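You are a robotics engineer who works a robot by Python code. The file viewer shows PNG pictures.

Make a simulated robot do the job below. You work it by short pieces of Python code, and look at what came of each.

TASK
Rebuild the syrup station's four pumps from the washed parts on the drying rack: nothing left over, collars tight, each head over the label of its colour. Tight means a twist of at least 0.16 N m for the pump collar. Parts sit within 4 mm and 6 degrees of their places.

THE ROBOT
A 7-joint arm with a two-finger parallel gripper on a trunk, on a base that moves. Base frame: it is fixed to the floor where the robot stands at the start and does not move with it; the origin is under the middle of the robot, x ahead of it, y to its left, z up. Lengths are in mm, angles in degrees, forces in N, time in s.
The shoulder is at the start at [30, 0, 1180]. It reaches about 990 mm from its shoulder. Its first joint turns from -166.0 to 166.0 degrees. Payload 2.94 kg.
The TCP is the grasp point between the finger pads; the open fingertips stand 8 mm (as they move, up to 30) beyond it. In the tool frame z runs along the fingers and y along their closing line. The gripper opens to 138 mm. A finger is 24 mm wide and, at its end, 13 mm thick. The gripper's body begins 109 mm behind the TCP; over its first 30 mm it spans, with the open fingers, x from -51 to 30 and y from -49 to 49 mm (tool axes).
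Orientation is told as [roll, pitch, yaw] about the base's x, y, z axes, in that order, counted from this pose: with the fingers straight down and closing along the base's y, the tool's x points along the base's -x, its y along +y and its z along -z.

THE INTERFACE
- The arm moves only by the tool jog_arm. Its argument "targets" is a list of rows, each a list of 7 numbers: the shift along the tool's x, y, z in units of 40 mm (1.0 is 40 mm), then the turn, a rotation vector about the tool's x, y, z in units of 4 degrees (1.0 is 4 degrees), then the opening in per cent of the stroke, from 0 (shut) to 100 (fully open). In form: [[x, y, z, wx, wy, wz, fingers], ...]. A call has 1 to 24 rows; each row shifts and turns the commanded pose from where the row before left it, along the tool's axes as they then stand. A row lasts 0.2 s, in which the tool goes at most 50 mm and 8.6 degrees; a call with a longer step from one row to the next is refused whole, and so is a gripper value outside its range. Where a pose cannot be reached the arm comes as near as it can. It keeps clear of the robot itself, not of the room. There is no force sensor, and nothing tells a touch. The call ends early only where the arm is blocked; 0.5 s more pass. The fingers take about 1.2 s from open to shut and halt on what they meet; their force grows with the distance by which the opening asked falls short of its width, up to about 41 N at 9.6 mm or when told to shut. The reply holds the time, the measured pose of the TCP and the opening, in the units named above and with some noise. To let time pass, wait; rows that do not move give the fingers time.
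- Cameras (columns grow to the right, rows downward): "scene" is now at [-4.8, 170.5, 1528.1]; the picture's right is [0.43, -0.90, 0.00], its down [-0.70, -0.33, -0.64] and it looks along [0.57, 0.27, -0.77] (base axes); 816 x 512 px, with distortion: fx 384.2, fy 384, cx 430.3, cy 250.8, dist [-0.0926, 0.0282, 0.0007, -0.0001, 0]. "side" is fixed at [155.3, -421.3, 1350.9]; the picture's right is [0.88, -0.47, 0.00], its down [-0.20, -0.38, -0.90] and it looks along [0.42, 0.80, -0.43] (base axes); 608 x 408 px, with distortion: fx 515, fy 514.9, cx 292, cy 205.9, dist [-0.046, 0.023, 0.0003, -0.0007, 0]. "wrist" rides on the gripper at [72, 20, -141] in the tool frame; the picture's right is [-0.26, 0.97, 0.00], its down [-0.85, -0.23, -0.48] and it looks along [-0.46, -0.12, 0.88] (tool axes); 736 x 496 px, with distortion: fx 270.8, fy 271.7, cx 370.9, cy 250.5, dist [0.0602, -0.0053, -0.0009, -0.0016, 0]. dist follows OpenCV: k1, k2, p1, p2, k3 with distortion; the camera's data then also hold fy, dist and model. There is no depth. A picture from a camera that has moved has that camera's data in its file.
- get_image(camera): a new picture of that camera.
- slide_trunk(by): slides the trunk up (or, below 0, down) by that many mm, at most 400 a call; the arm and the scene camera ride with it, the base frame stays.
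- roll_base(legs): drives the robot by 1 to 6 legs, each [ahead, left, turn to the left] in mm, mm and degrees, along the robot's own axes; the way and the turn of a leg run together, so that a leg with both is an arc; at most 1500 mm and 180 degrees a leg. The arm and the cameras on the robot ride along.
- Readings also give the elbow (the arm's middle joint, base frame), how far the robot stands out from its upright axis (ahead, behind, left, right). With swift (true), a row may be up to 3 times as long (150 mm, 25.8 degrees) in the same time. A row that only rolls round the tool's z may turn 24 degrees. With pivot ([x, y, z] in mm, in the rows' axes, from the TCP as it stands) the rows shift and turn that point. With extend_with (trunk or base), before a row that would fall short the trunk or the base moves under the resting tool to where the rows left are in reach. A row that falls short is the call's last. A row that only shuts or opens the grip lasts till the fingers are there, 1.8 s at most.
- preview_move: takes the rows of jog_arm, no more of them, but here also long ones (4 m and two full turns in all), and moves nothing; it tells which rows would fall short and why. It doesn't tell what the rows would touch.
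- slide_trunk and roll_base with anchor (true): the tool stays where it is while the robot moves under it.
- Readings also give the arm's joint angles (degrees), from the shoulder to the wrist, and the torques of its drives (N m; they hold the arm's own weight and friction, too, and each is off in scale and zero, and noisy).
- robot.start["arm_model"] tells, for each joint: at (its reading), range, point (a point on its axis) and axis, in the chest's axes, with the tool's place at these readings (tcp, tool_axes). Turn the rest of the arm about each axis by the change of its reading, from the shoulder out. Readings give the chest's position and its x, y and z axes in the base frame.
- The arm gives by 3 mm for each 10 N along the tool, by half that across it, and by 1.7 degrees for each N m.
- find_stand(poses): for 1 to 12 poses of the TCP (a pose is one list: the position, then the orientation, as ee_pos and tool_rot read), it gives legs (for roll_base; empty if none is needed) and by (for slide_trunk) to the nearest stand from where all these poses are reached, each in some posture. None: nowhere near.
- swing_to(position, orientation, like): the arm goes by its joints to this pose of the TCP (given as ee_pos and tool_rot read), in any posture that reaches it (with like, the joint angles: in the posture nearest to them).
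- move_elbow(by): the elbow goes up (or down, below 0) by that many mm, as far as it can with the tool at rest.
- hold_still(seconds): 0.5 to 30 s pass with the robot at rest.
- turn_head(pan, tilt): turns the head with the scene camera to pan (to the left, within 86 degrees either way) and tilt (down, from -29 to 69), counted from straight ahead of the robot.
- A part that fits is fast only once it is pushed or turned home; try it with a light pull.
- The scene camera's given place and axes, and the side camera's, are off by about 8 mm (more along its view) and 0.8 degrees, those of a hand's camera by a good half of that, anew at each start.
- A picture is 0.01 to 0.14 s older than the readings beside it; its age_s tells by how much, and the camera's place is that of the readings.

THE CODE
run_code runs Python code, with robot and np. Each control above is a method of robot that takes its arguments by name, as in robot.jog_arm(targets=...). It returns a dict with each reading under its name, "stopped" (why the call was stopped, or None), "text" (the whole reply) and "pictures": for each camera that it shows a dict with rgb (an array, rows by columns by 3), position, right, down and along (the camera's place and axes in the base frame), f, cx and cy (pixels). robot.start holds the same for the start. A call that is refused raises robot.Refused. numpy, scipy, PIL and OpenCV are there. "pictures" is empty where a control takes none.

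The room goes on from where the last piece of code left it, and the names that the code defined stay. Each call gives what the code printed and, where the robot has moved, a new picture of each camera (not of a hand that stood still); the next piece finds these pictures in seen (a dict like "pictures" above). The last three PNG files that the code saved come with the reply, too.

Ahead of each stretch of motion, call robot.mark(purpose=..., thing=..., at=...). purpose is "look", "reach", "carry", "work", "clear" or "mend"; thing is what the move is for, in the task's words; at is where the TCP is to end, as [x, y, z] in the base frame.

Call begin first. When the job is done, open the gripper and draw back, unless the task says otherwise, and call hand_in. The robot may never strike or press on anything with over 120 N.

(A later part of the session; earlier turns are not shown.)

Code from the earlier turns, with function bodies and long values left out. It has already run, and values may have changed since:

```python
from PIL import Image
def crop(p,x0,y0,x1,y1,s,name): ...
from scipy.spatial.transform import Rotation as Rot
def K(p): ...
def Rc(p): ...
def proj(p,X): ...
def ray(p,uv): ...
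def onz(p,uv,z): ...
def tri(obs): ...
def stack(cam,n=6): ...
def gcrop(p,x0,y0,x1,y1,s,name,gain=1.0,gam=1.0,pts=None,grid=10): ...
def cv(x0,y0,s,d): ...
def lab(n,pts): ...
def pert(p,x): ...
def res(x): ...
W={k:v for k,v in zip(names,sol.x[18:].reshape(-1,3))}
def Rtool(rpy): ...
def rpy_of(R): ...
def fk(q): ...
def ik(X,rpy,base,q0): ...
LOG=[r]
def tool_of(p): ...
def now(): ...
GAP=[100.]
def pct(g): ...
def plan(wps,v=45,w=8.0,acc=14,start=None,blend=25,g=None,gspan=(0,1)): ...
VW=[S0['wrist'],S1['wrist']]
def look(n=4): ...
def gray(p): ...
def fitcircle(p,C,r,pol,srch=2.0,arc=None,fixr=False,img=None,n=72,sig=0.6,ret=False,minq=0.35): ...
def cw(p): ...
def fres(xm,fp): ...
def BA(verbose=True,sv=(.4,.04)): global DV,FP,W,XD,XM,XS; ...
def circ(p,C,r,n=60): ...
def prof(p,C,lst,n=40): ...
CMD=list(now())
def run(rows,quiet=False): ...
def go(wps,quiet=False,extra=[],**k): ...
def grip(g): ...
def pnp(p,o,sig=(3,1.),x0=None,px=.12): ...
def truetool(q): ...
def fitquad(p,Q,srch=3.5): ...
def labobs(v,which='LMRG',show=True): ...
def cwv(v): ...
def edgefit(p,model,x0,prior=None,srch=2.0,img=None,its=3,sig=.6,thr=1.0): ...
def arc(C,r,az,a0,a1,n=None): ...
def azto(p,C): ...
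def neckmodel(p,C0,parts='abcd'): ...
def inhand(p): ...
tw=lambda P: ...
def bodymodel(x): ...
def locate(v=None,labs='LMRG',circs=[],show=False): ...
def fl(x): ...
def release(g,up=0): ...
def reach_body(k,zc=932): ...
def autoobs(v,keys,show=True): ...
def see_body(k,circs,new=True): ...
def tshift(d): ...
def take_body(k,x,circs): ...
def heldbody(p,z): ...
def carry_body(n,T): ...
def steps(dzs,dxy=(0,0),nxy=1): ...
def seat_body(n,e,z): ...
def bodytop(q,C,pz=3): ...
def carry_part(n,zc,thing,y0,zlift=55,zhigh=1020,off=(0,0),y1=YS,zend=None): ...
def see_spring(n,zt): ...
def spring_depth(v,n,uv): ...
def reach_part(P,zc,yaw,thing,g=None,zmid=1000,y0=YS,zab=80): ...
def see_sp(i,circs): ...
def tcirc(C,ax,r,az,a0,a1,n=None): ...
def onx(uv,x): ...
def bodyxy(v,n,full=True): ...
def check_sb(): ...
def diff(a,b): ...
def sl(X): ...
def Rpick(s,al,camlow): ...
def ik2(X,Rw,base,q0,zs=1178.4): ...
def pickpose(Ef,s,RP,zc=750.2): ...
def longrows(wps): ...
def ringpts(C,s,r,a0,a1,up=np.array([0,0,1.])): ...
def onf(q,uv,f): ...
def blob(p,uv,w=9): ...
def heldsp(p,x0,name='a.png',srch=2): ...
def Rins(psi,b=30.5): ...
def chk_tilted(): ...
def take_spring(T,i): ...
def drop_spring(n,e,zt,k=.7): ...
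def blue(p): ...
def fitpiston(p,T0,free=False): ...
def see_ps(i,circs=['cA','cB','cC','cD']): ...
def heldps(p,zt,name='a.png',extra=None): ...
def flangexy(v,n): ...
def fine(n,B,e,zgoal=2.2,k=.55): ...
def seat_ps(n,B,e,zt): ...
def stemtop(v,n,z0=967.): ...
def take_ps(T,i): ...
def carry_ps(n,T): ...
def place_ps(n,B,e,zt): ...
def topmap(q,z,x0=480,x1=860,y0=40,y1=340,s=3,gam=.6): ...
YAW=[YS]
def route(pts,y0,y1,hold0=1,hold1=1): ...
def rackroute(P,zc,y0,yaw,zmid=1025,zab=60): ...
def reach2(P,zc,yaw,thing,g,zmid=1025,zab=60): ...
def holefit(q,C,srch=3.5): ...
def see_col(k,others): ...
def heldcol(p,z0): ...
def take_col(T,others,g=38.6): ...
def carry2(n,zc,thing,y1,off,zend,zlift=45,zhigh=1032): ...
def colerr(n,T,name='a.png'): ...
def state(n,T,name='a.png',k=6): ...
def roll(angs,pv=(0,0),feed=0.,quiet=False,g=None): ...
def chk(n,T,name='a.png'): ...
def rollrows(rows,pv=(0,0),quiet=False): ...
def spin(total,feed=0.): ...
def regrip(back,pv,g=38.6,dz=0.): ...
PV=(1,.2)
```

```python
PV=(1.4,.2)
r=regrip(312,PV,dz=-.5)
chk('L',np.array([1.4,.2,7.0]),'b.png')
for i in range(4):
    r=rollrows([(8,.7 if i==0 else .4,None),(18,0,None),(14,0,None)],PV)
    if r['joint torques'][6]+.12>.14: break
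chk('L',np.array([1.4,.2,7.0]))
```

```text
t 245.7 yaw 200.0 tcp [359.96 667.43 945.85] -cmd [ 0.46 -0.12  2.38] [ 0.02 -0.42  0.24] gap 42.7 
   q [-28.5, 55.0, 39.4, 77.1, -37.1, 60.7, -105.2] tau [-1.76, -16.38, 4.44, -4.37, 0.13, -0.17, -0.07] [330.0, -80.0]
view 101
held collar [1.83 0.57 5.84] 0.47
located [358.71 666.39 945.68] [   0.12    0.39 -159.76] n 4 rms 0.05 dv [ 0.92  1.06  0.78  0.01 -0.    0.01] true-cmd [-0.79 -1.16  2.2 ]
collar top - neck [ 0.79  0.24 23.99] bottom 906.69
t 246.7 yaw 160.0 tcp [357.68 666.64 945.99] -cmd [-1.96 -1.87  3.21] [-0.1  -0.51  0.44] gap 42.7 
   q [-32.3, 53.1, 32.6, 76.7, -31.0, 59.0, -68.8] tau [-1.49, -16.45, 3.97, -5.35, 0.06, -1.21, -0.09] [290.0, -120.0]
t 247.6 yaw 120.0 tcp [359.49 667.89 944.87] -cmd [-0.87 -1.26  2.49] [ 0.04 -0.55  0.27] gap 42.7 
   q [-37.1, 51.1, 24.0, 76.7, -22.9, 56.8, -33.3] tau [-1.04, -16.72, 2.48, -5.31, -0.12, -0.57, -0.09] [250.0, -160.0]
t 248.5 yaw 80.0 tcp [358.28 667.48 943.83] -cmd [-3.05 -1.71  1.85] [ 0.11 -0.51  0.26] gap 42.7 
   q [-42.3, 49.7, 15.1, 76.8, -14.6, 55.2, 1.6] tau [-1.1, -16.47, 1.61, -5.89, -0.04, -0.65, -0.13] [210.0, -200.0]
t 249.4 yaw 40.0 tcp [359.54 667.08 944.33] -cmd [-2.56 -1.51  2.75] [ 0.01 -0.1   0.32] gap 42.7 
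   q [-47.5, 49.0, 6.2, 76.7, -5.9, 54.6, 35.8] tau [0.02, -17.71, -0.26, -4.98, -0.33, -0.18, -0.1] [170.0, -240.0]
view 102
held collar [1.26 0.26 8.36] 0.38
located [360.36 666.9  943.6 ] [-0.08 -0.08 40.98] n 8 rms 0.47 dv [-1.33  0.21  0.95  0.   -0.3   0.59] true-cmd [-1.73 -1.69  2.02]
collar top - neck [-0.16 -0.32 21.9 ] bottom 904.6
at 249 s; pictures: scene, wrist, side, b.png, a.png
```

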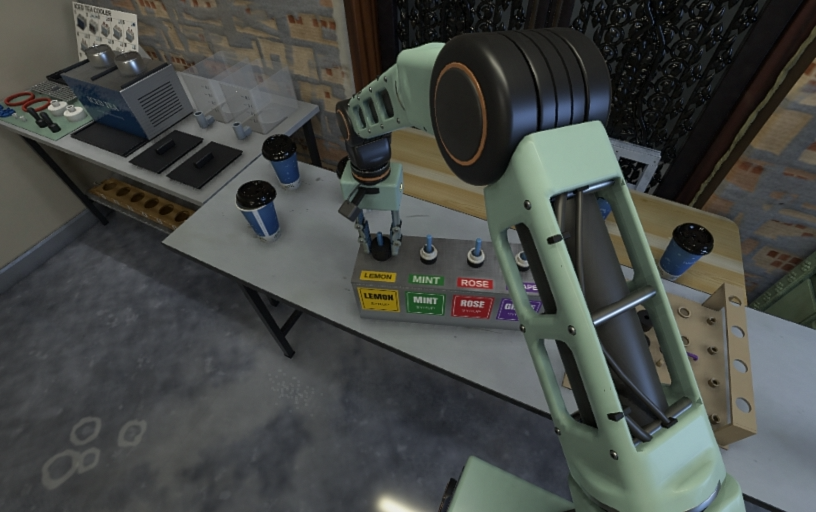

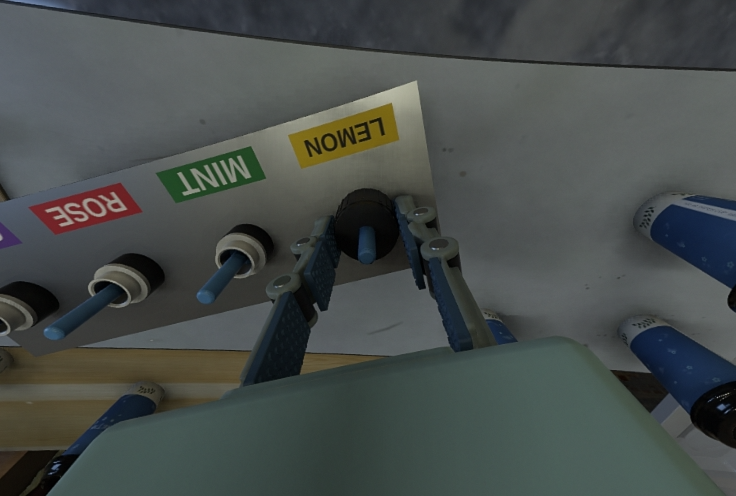

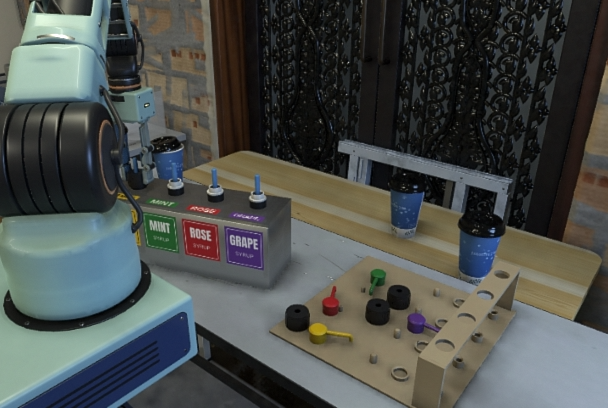

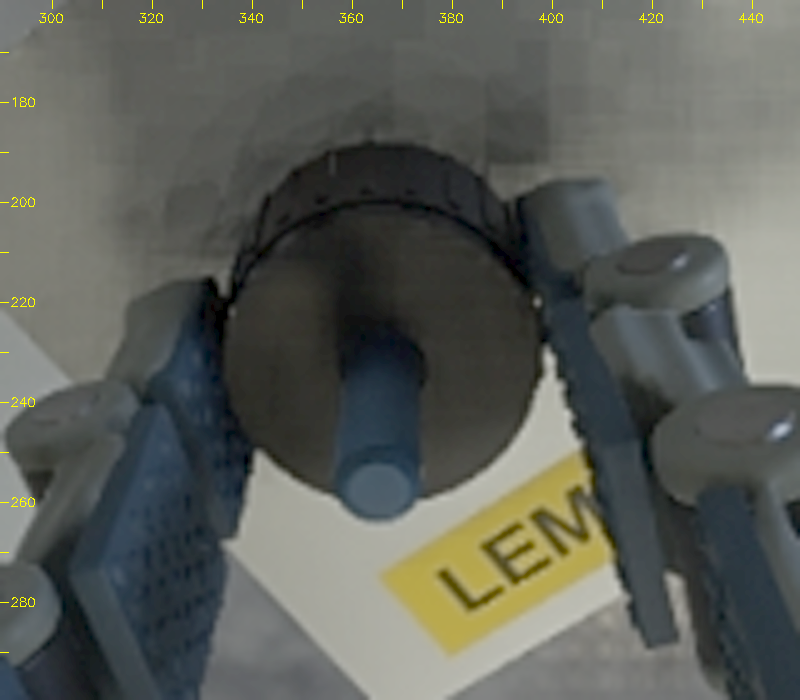

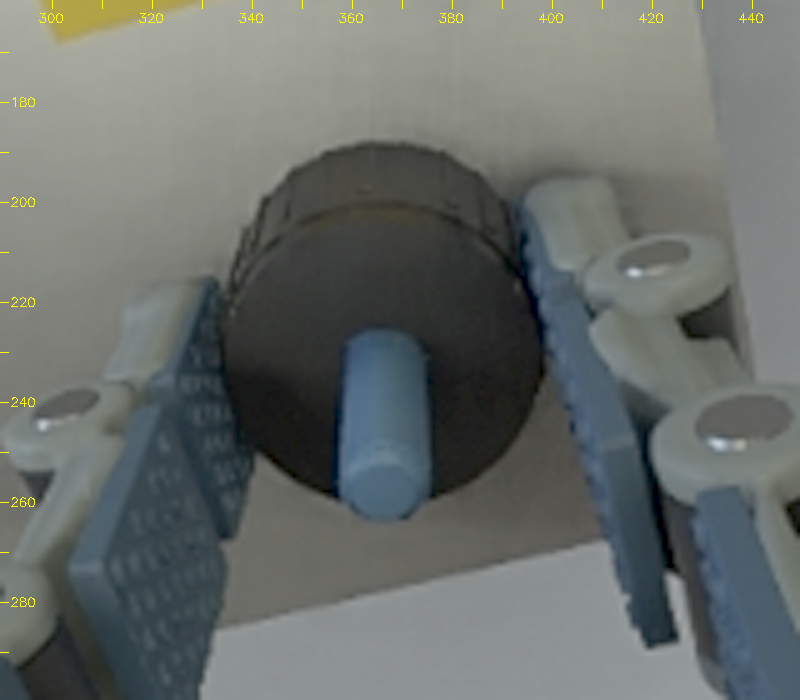

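```python
p=look();print(p.get('age_s'))
for v in (94,96,97,98,99,100,101,102,103):
    o=labobs(v,'LMRG',False)
    q,s=pnp(VW[v],o,sig=(2.,.5),px=.15);X,R=truetool(q);X0,R0=truetool(cw(VW[v]));print(v,len(o),X.round(2),rpy_of(R).round(2),'read',X0.round(2),rpy_of(R0).round(2),round(np.sqrt(np.mean(s.fun[:-6]**2))*.15,2),VW[v].get('age_s'))
Image.fromarray(np.vstack([np.hstack([gcrop(VW[v],325,180,410,215,7,None,gam=.45,grid=0) for v in vs]) for vs in [(87,88),(91,92),(94,95),(96,97),(98,99),(100,101),(102,103)]])).save('a.png')
```

```text
view 103
0.096
94 12 [359.47 666.57 949.08] [-0.01 -0.73 42.56] read [359.3  666.51 950.06] [-0.01 -0.52 42.1 ] 0.06 0.093
96 8 [358.92 666.12 947.63] [   0.24    0.66 -113.66] read [358.93 666.01 946.62] [   0.15    0.58 -113.76] 0.1 0.074
97 4 [358.24 666.03 946.45] [  -0.14    0.32 -159.91] read [358.54 665.97 945.78] [  -0.18    0.46 -159.81] 0.03 0.072
98 12 [360.08 667.15 945.18] [-0.18 -0.5  40.12] read [360.36 666.78 945.71] [-0.23 -0.41 40.08] 0.07 0.094
99 4 [359.77 665.36 945.23] [  0.15   0.16 -79.71] read [359.78 665.21 943.7 ] [  0.22   0.26 -80.18] 0.05 0.066
100 8 [358.87 665.37 944.22] [   0.06   -0.12 -111.59] read [358.63 664.76 944.74] [   0.12   -0.14 -111.84] 0.08 0.062
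101 4 [358.9  666.42 945.67] [   0.1     0.18 -159.76] read [359.96 667.43 945.85] [   0.13    0.4  -159.76] 0.03 0.08
102 8 [359.85 666.84 944.  ] [-0.02 -0.24 41.35] read [359.54 667.08 944.33] [-0.06 -0.08 40.32] 0.06 0.096
103 8 [359.85 666.84 944.  ] [-0.02 -0.24 41.35] read [359.54 667.08 944.33] [-0.06 -0.08 40.32] 0.06 0.096
at 249 s; pictures: a.png
```

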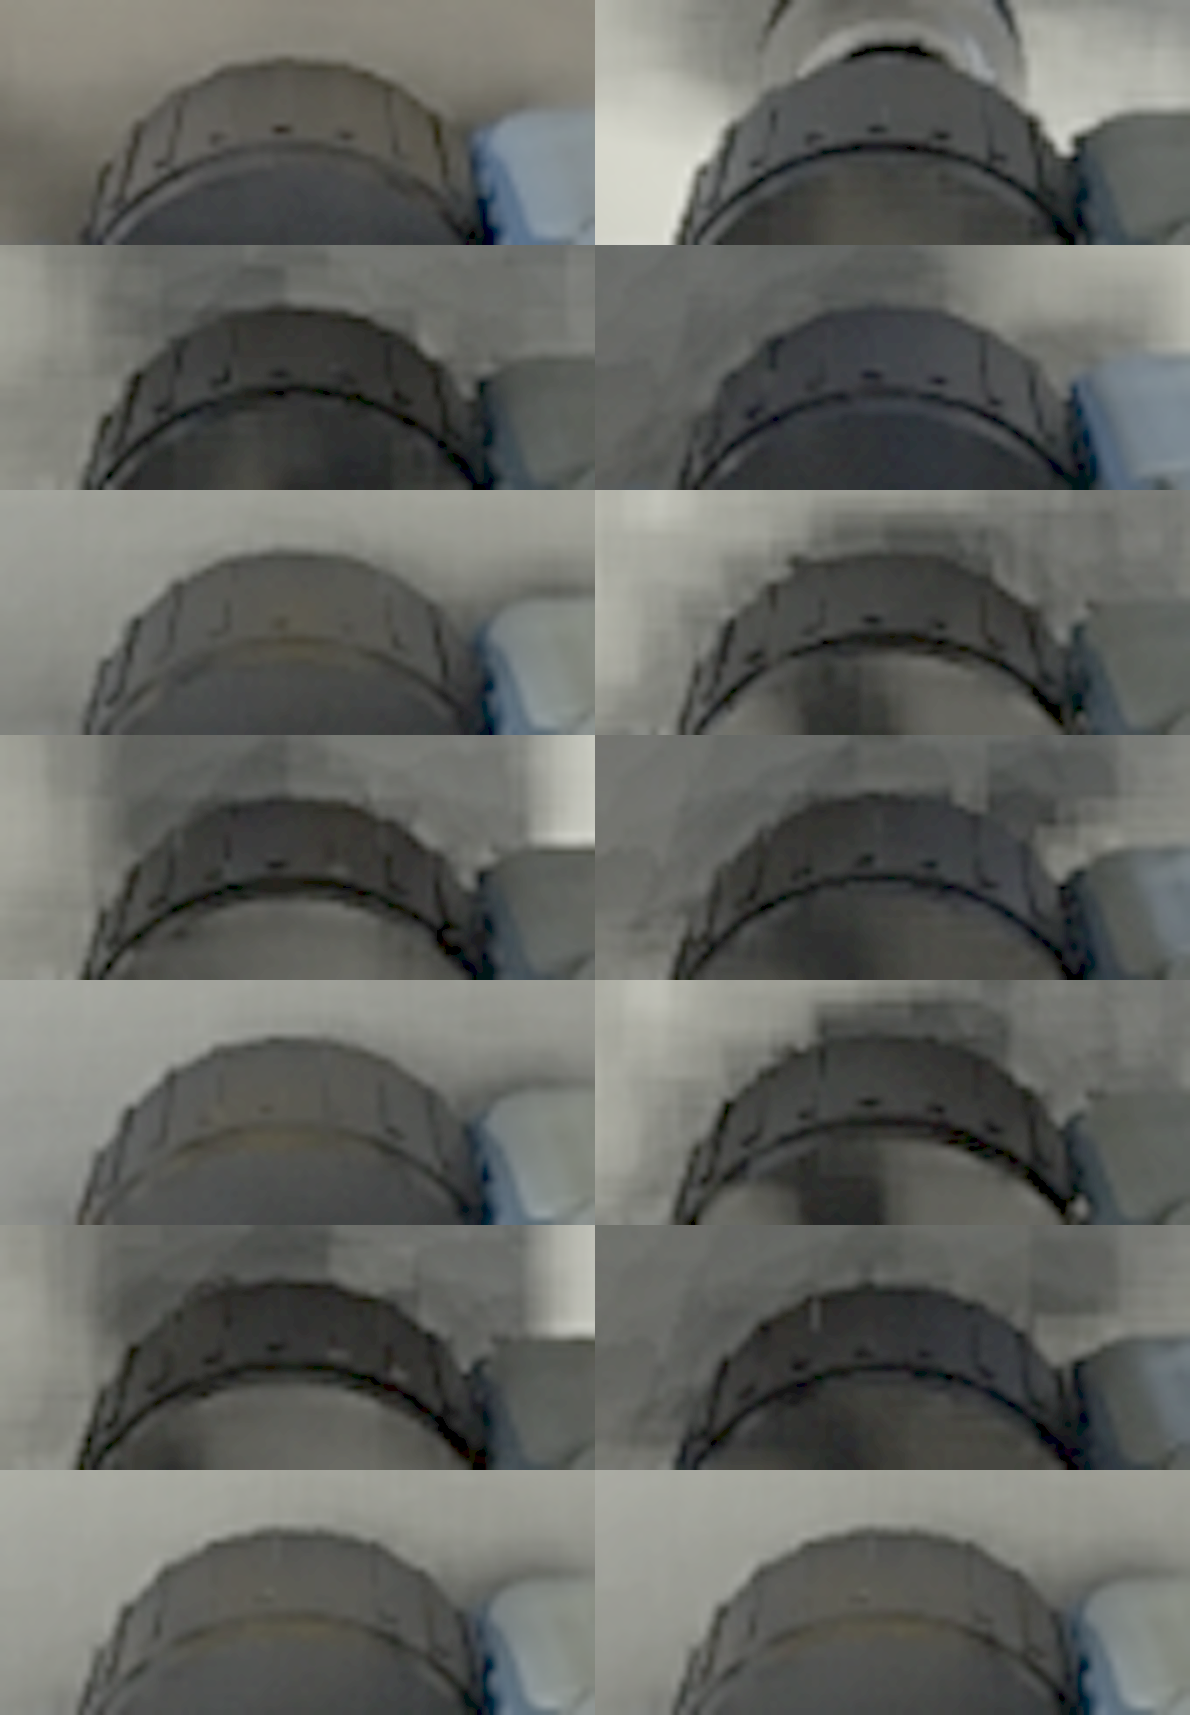

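```python
for i in range(4):
    r=rollrows([(8,.25,None),(17,0,None),(13,0,None)],PV)
    if r['joint torques'][6]+.12>.14: break
chk('L',np.array([1.4,.2,7.5]))
```

```text
t 250.3 yaw 2.0 tcp [360.45 666.06 943.72] -cmd [-1.85 -1.63  2.39] [ 0.01 -0.48  0.1 ] gap 42.7 
   q [-52.9, 48.7, -2.6, 77.0, 2.0, 54.2, 69.0] tau [1.19, -17.7, -1.33, -5.86, -0.4, -0.03, -0.08] [130.0, -270.0]
t 251.3 yaw -36.0 tcp [361.4  666.03 942.57] -cmd [-0.5  -0.82  1.49] [ 0.18 -0.06  0.35] gap 42.7 
   q [-57.9, 49.1, -11.0, 77.2, 10.3, 54.5, 101.5] tau [-0.08, -16.77, -2.06, -4.92, -0.39, 0.33, -0.09] [90.0, -310.0]
t 252.4 yaw -74.0 tcp [362.06 664.91 943.54] -cmd [ 0.98 -1.53  2.71] [-0.1  -0.25  0.14] gap 42.7 
   q [-63.3, 50.4, -19.7, 77.0, 18.0, 55.7, 135.1] tau [-0.53, -16.59, -2.76, -4.87, -0.37, 0.02, -0.07] [60.0, -350.0]
t 253.3 yaw -112.0 tcp [358.47 665.31 943.33] -cmd [-1.71 -1.31  2.75] [ 0.26 -0.39  0.17] gap 42.7 
   q [-68.2, 51.7, -27.9, 77.6, 25.9, 56.6, 168.3] tau [-0.61, -17.2, -3.47, -4.96, -0.2, 0.27, -0.06] [20.0, -360.0]
view 104
held collar [1.19 0.25 8.29] 0.22
located [359.16 665.76 942.77] [   0.2     0.42 -111.47] n 12 rms 0.66 dv [ 0.   -0.9   0.13 -0.02 -0.11  0.35] true-cmd [-1.02 -0.86  2.19]
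collar top - neck [ 0.55  0.58 20.58] bottom 903.28
at 253 s; pictures: scene, wrist, side, a.png
```

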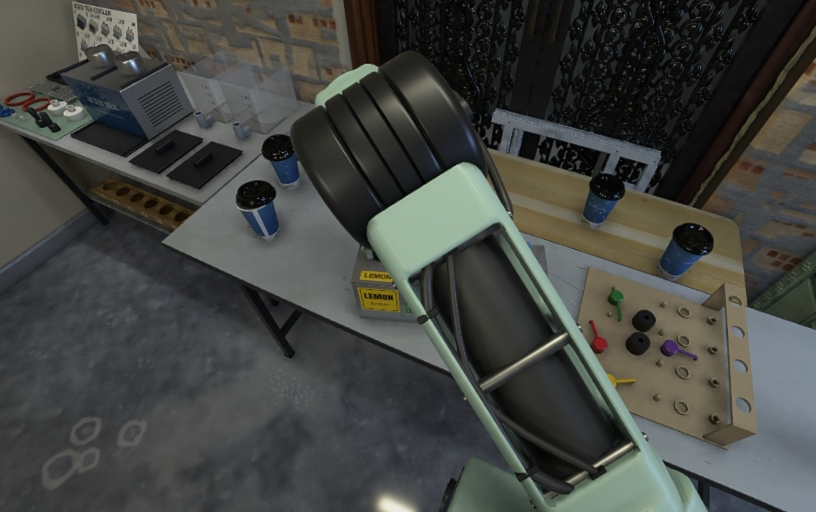

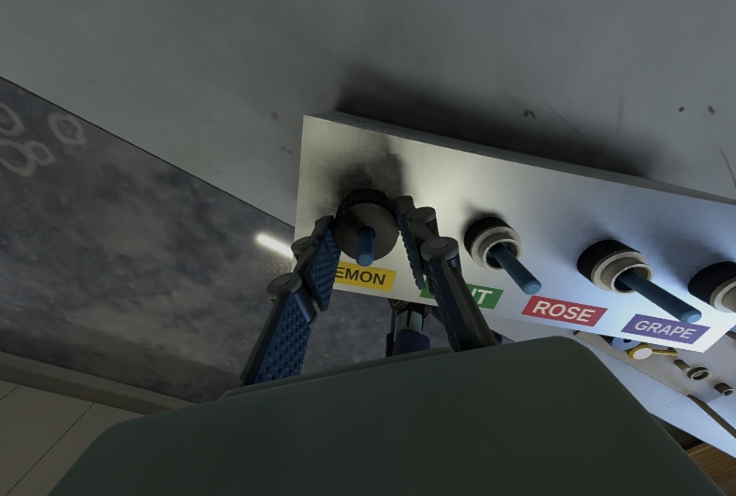

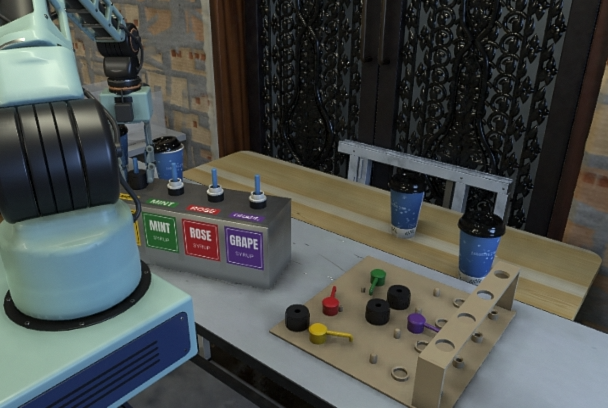

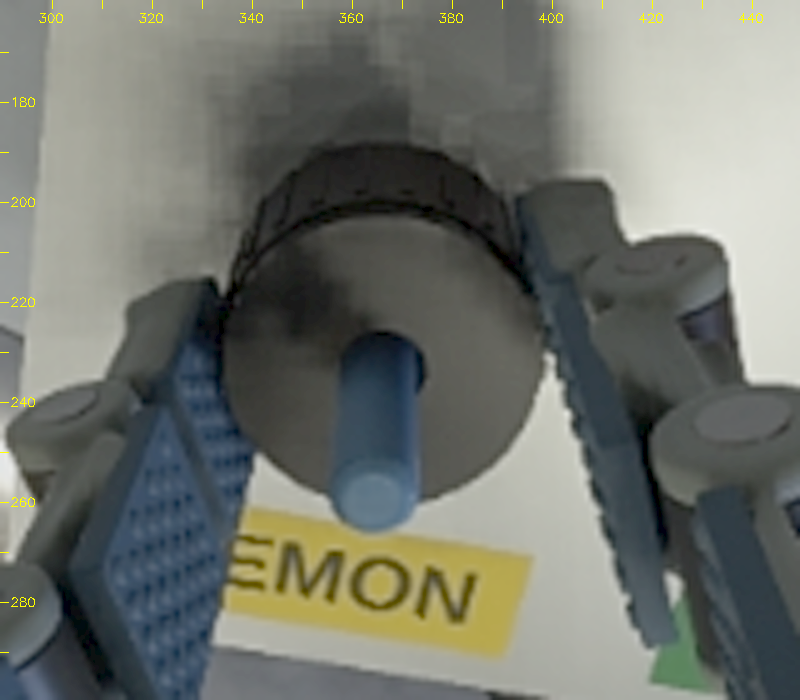

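```python
PV=(1.2,.2)
r=regrip(312,PV,dz=-1.2)
chk('L',np.array([1.4,.2,7.5]),'b.png')
for i in range(5):
    r=rollrows([(8,.3,None),(17,0,None),(13,0,None)],PV)
    if r['joint torques'][6]+.12>.14: break
chk('L',np.array([1.4,.2,7.5]))
```

```text
t 257.6 yaw 200.0 tcp [359.43 666.43 940.91] -cmd [-0.19 -1.01 -0.87] [-0.04 -0.46 -0.02] gap 42.7 
   q [-28.4, 55.5, 39.6, 77.1, -37.8, 60.5, -104.5] tau [-1.6, -18.59, 5.14, -5.76, -0.02, -0.3, -0.08] [330.0, -80.0]
view 105
held collar [0.2  0.26 6.98] 0.38
located [359.37 666.6  940.64] [   0.19    0.42 -160.02] n 4 rms 0.03 dv [-0.17 -0.09  0.26  0.    0.   -0.  ] true-cmd [-0.25 -0.83 -1.14]
collar top - neck [ 1.46  0.44 18.45] bottom 901.15
t 258.6 yaw 162.0 tcp [359.75 666.91 940.24] -cmd [ 0.01 -1.31 -1.23] [-0.08 -0.18 -0.01] gap 42.7 
   q [-32.4, 53.3, 32.0, 77.0, -30.2, 58.2, -70.9] tau [-1.88, -19.68, 5.49, -5.61, 0.51, -0.45, -0.09] [290.0, -120.0]
t 259.5 yaw 124.0 tcp [359.13 666.97 941.18] -cmd [-1.18 -1.79  0.01] [-0.1  -0.22 -0.13] gap 42.7 
   q [-37.1, 51.3, 23.7, 77.0, -22.6, 56.4, -37.2] tau [-3.01, -20.86, 5.23, -6.63, 0.65, -0.78, -0.07] [250.0, -150.0]
t 260.4 yaw 86.0 tcp [358.48 668.61 939.97] -cmd [-2.62 -0.22 -0.91] [-0.08 -0.37  0.38] gap 42.7 
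   q [-42.2, 50.2, 15.4, 76.6, -14.9, 55.2, -4.5] tau [-1.2, -21.23, 2.59, -7.49, 0.36, -0.82, 0.12] [210.0, -190.0]
view 106
held collar [ 1.25 -0.16  6.98] 0.39
located [359.36 666.92 940.28] [-0.39  0.07 86.51] n 4 rms 0.33 dv [-1.53 -1.   -0.9  -0.01 -0.05  0.13] true-cmd [-1.73 -1.92 -0.6 ]
collar top - neck [-0.22 -0.93 18.08] bottom 900.78
at 260 s; pictures: scene, wrist, side, b.png, a.png
```

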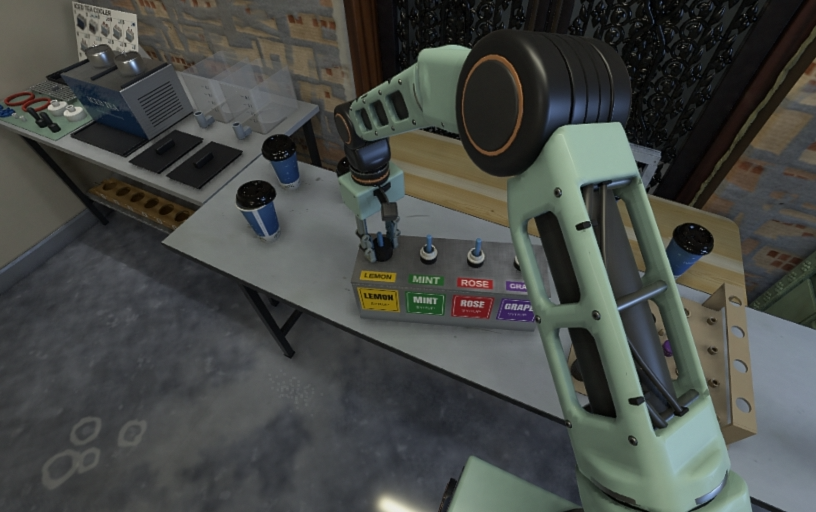

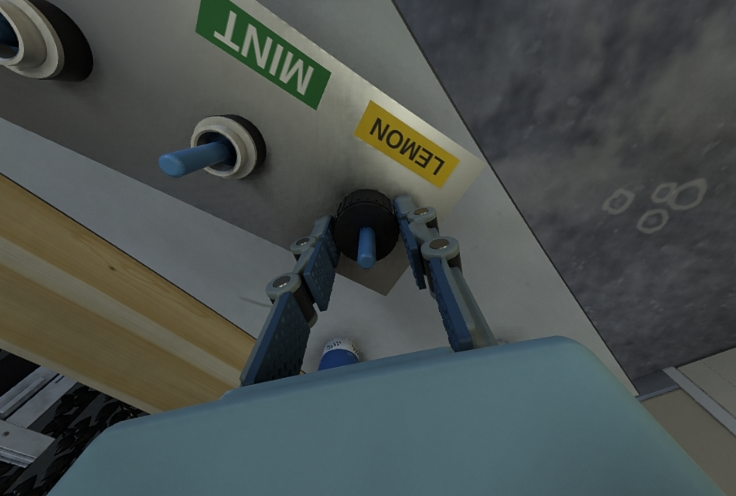

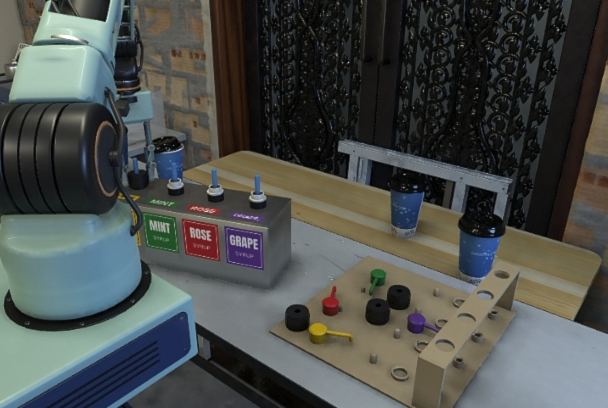

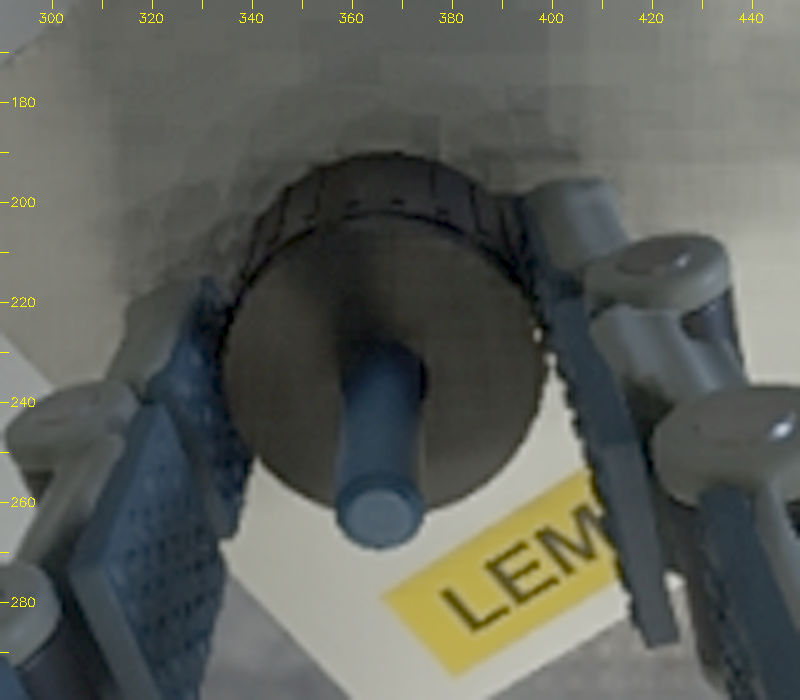

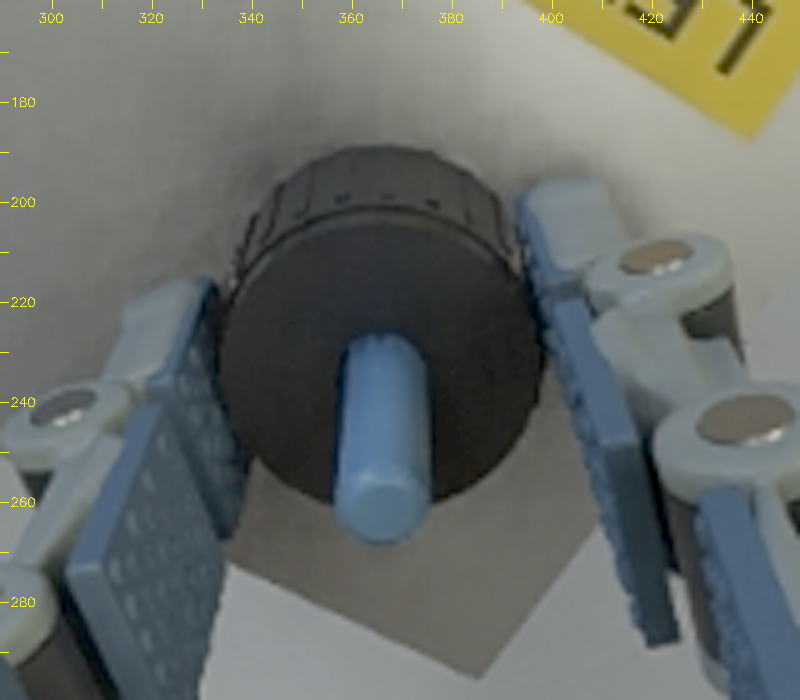

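```python
r=rollrows([(3,0,None),(3,0,None)],PV)
chk('L',np.array([1.4,.2,7.5]))
Image.fromarray(np.vstack([gcrop(VW[v],325,180,410,215,9,None,gam=.45,grid=10) for v in (105,106,107)])).save('b.png')
```

```text
t 261.1 yaw 80.0 tcp [360.57 668.28 939.64] -cmd [-0.65 -0.52 -1.24] [ 0.04 -0.33  0.4 ] gap 42.7 
   q [-42.8, 49.9, 14.2, 76.7, -13.5, 54.8, 0.6] tau [-0.42, -21.3, 1.5, -7.78, -0.25, -0.2, 0.09] [210.0, -200.0]
view 107
held collar [2.47 0.04 7.09] 0.4
located [359.51 668.33 940.13] [-0.28 -0.13 80.4 ] n 8 rms 0.13 dv [ 0.85 -0.17 -0.63  0.02 -0.04 -0.03] true-cmd [-1.71 -0.47 -0.74]
collar top - neck [-0.23  0.55 17.93] bottom 900.63
at 261 s; pictures: scene, wrist, side, a.png, b.png
```

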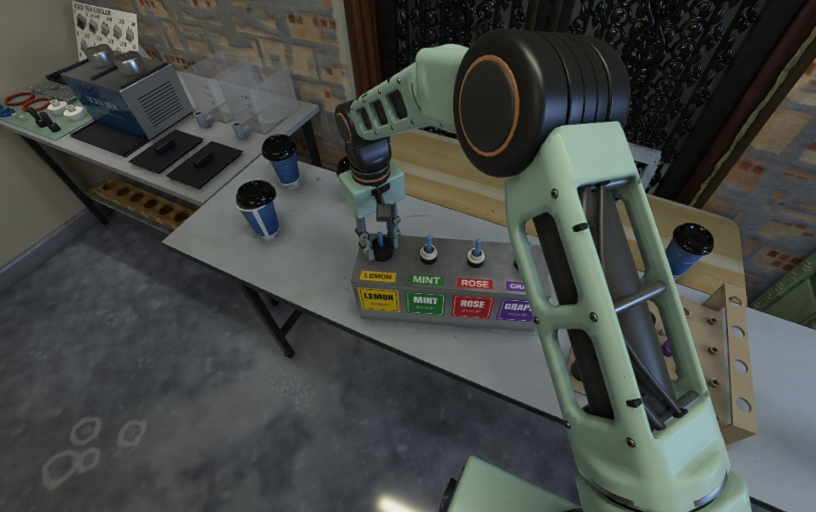

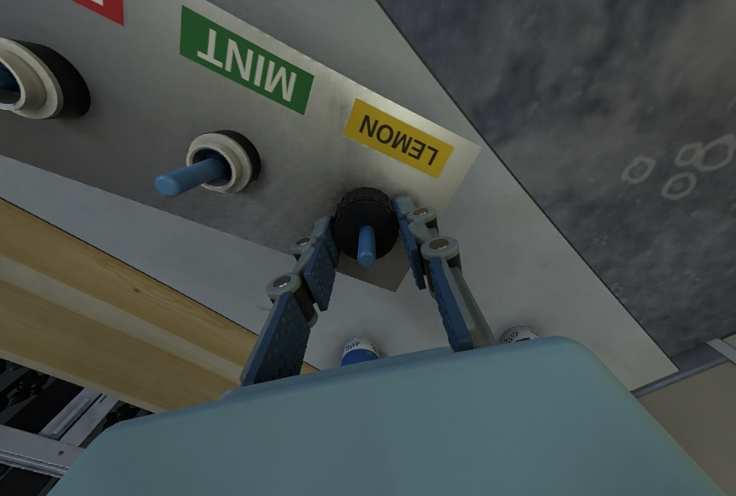

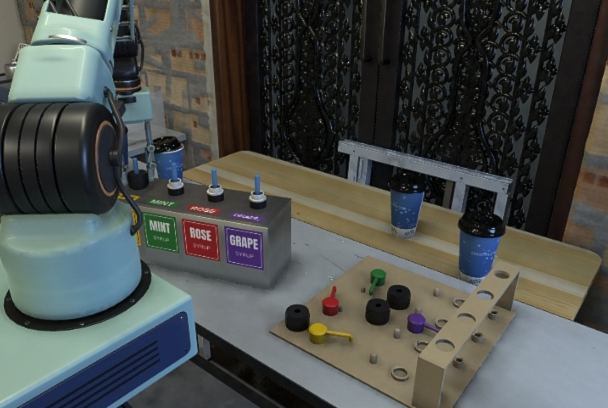

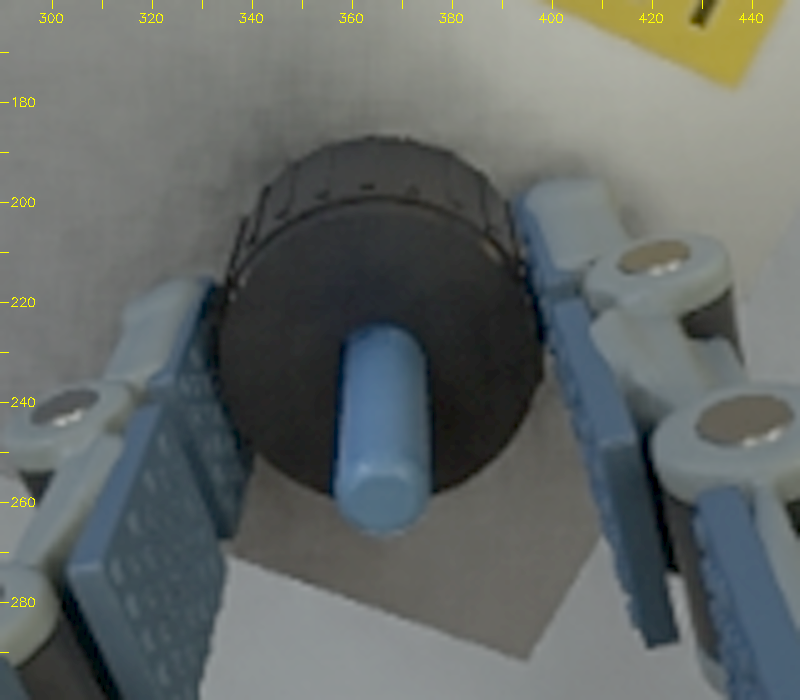

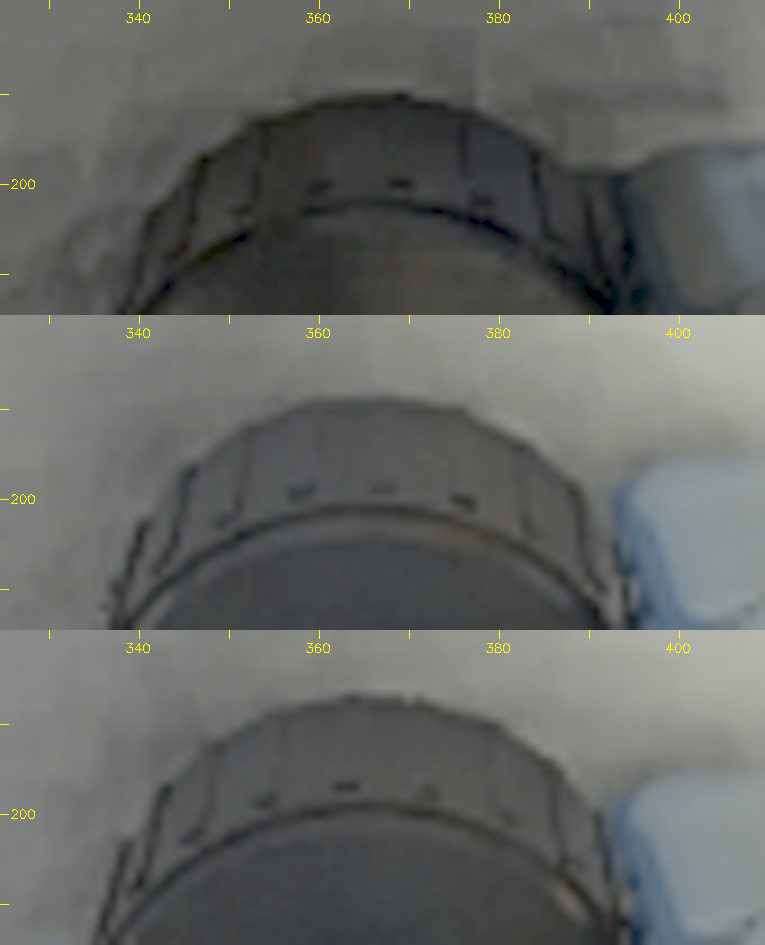

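```python
r=rollrows([(0,0,35.5),(3,0,None),(3,0,None)],(2,.1))
chk('L',np.array([2.4,.1,7.2]))
Image.fromarray(np.vstack([gcrop(VW[v],325,180,410,215,9,None,gam=.45,grid=10) for v in (107,108)])).save('b.png')
```

```text
t 262.1 yaw 74.0 tcp [360.66 668.75 941.76] -cmd [-0.76  0.    0.88] [ 0.15 -0.29  0.54] gap 42.2 
   q [-43.5, 49.8, 12.8, 76.7, -12.3, 54.7, 5.6] tau [1.21, -21.19, 0.61, -6.97, -0.45, 0.25, 0.1] [200.0, -200.0]
view 108
held collar [2.8  0.05 7.14] 0.41
located [360.07 668.45 940.68] [-0.24 -0.21 74.77] n 8 rms 0.15 dv [ 0.08 -0.99  0.67 -0.01 -0.1   0.2 ] true-cmd [-1.35 -0.3  -0.2 ]
collar top - neck [ 0.03 -0.28 18.77] bottom 901.47
at 262 s; pictures: scene, wrist, side, a.png, b.png
```

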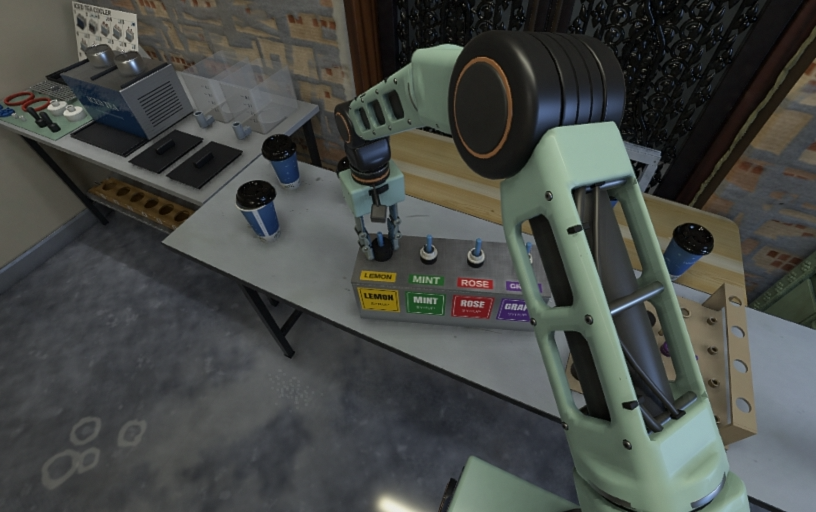

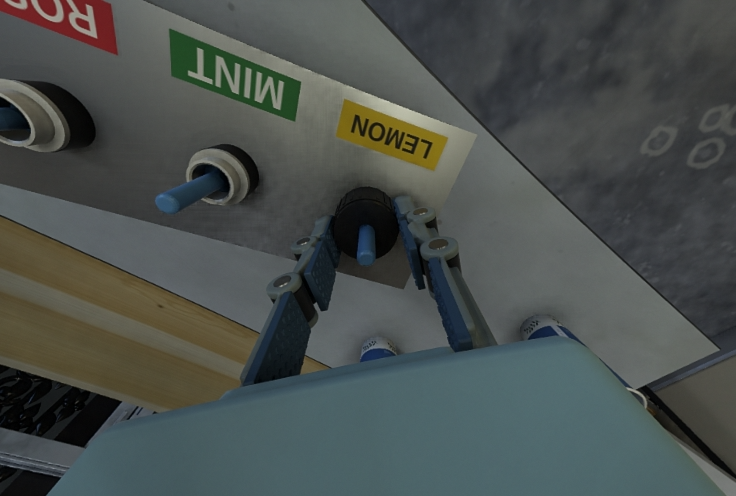

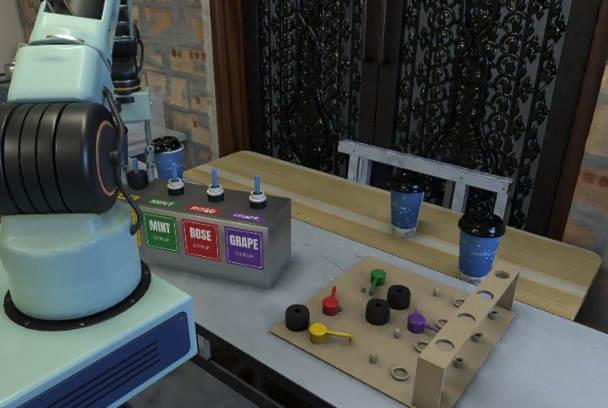

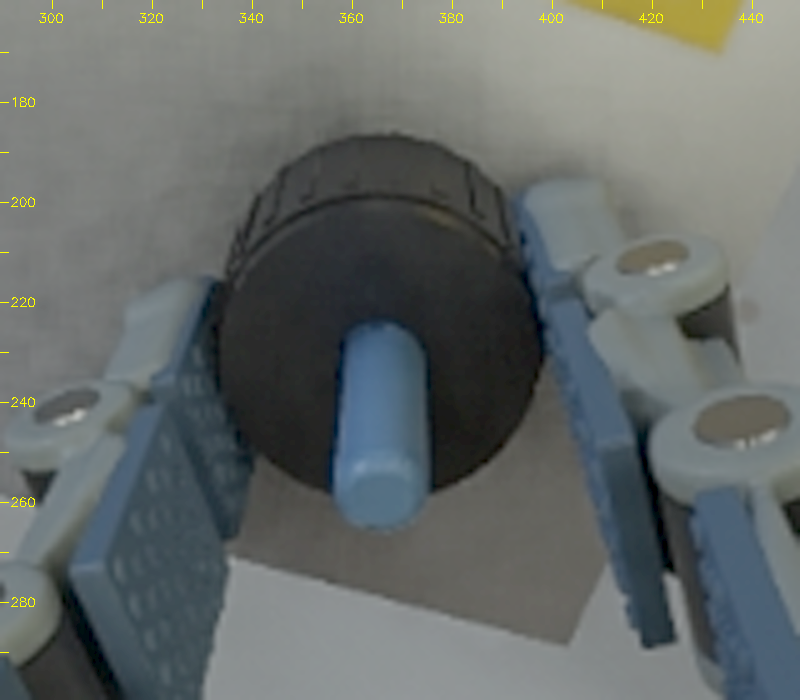

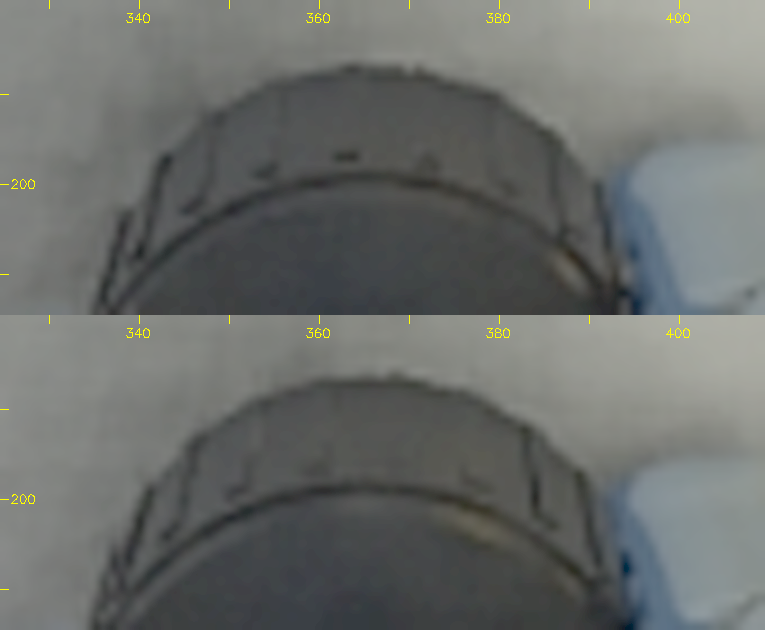

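```python
def letgo(thing,g=57):
    robot.mark(purpose='clear',thing=thing,at=[float(CMD[0][0]),float(CMD[0][1]),1025.]);run(grip(pct(g)),quiet=True)
letgo('lemon collar')
r=reach2(W['cB']+[.4,-.4,0],793.5,60,'collar',57)
T=see_col('cB',['cA','cB','cC'])
```

```text
t 267.9 tcp [663.01 183.81 794.79] [-0.21 -0.33 60.23] -cmd [0.19 0.56 1.29] [ 0.18 -0.35  0.23] gap 56.2 
   q [13.7, 53.1, 3.5, 101.4, -6.6, 25.3, -44.8] tau [-0.5, -17.32, 0.82, -2.83, -0.03, 0.17, -0.16]
view 109
109 cA [ 1.01 -1.13  0.  ] 5.68 0.04
109 cB [ 0.12 -0.75  0.  ] 5.64 0.17
109 cC [-0.38 -0.92  0.  ] 5.59 0.38
located [662.56 184.23 795.87] [-0.21 -0.33 60.23] n 3 rms 0.03 dv [ 0.61  0.48 -0.96  0.01 -0.    0.  ] true-cmd [-0.26  0.98  2.37]
collar [0.03 0.02 0.  ] r 5.68 0.17 in tool [ 0.61 -0.15 11.4 ]
at 268 s; pictures: scene, wrist, side, a.png
```

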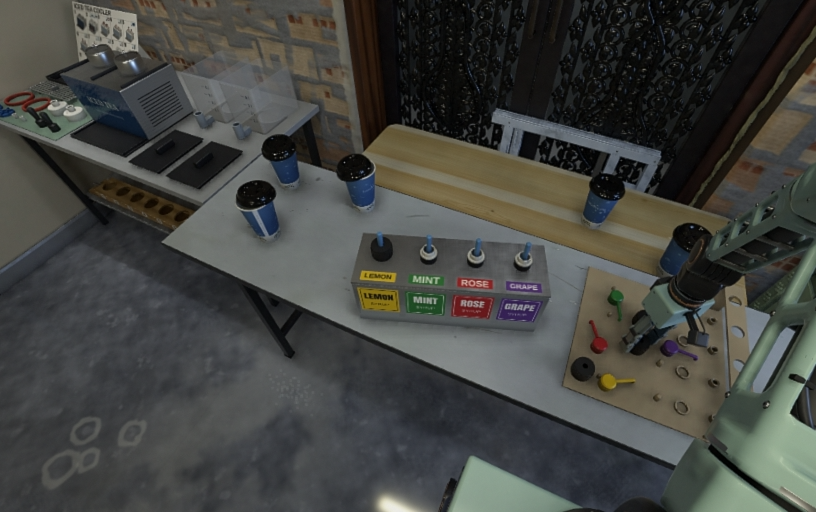

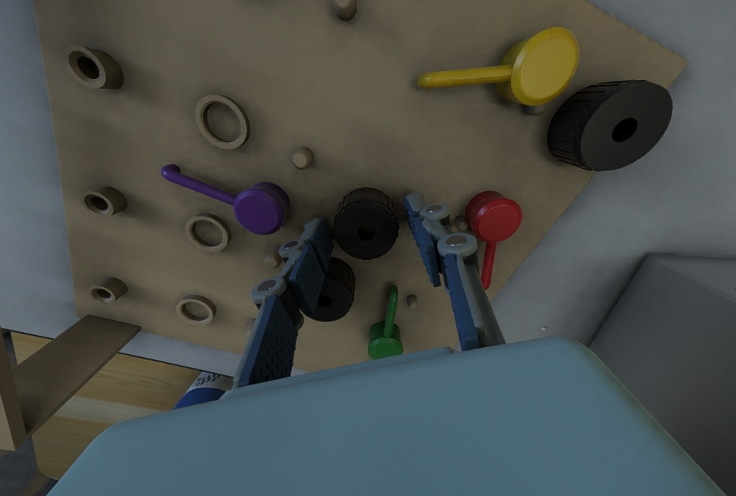

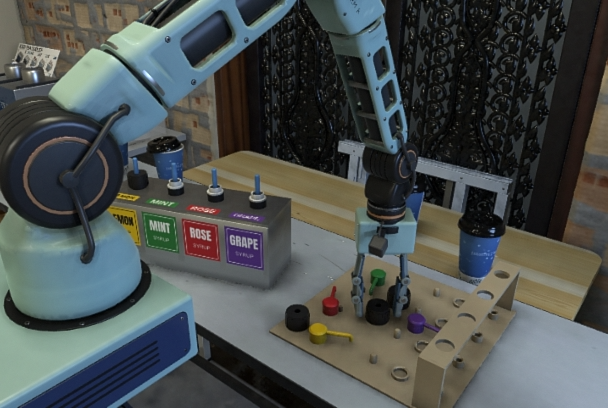

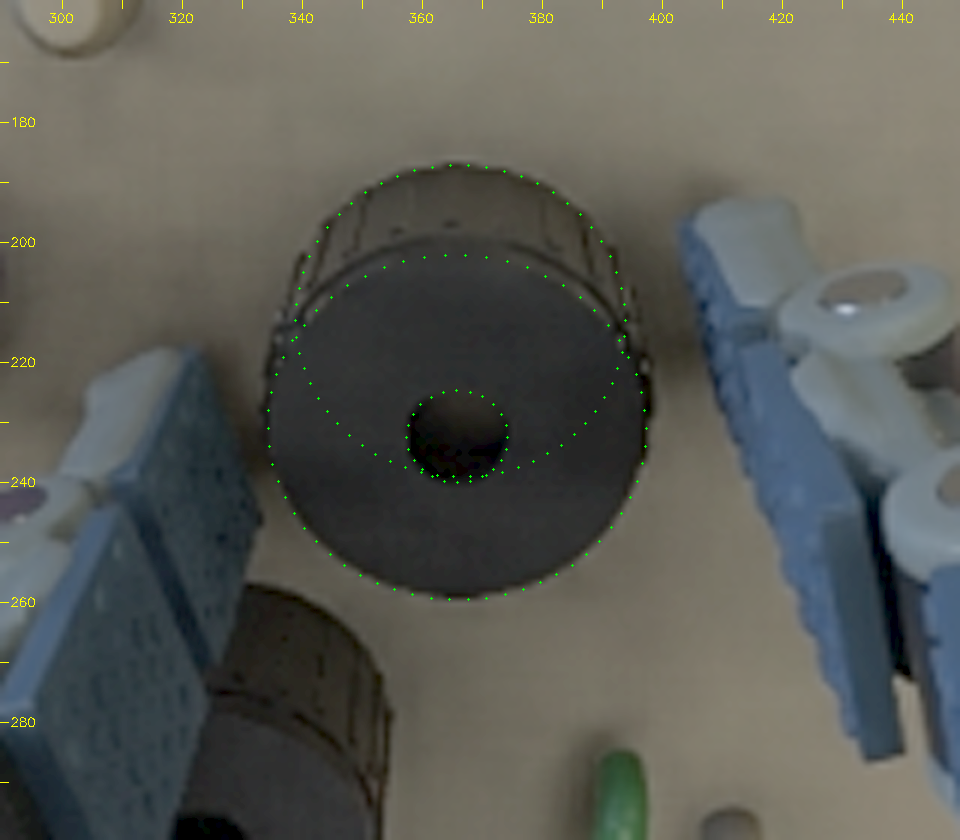

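```python
T,g=take_col(T,['cA'])
if 41<g<44:
    r=carry2('M',1002,'collar onto the mint pump',244,T,941);print(r["joints allow a turn about the tool's z of"])
    e=colerr('M',T,'b.png')
```

```text
t 268.6 tcp [663.99 182.73 795.66] [-0.16 -0.31 60.22] -cmd [ 1.21 -0.11  3.67] [ 0.19 -0.3   0.22] gap 41.7 
   q [13.9, 53.3, 3.5, 101.3, -6.6, 25.3, -44.9] tau [-0.94, -17.25, 0.58, -3.1, 0.0, 0.15, -0.07]
view 110
located [663.77 182.57 795.66] [-0.16 -0.31 60.22] n 1 rms 0.0 dv [ 0.04 -0.23 -0.13 -0.   -0.    0.  ] true-cmd [ 0.99 -0.27  3.68]
held collar [0.87 0.08 9.46] 0.26
z0 11.16
t 275.2 tcp [ 422.15  594.07 1001.22] [   0.42    0.67 -115.76] -cmd [-1.59 -0.49 -0.78] [ 0.42 -0.67  0.24] gap 41.7 
   q [-10.8, 47.5, 50.1, 87.9, -39.9, 63.0, -152.8] tau [-0.7, -16.59, 5.32, -4.94, -0.03, 0.13, -0.1]
[360.0, -30.0]
view 111
Traceback (most recent call last):
  File "code24", line 6, in locate
    q,s=pnp(VW[v],o,sig=(1.,.04),px=.15); DV[v]=s.x; VW[v]['obs']=o
        ~~~^^^^^^^^^^^^^^^^^^^^^^^^^^^^^
  File "code18", line 5, in pnp
    s=least_squares(lambda x:np.r_[((proj(pert(p,XM+x),X)-uv)/px).ravel(),x/np.repeat(sig,3)],np.zeros(6))
  File "code18", line 5, in <lambda>
    s=least_squares(lambda x:np.r_[((proj(pert(p,XM+x),X)-uv)/px).ravel(),x/np.repeat(sig,3)],np.zeros(6))
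                                     ~~~~^^^^^^^^^^^^^^^^
  File "code2", line 10, in proj
    c=(X-p['position'])@Rc(p).T
       ~^~~~~~~~~~~~~~
ValueError: operands could not be broadcast together with shapes (1,0) (3,)
at 275 s; pictures: scene, wrist, side, a.png
```

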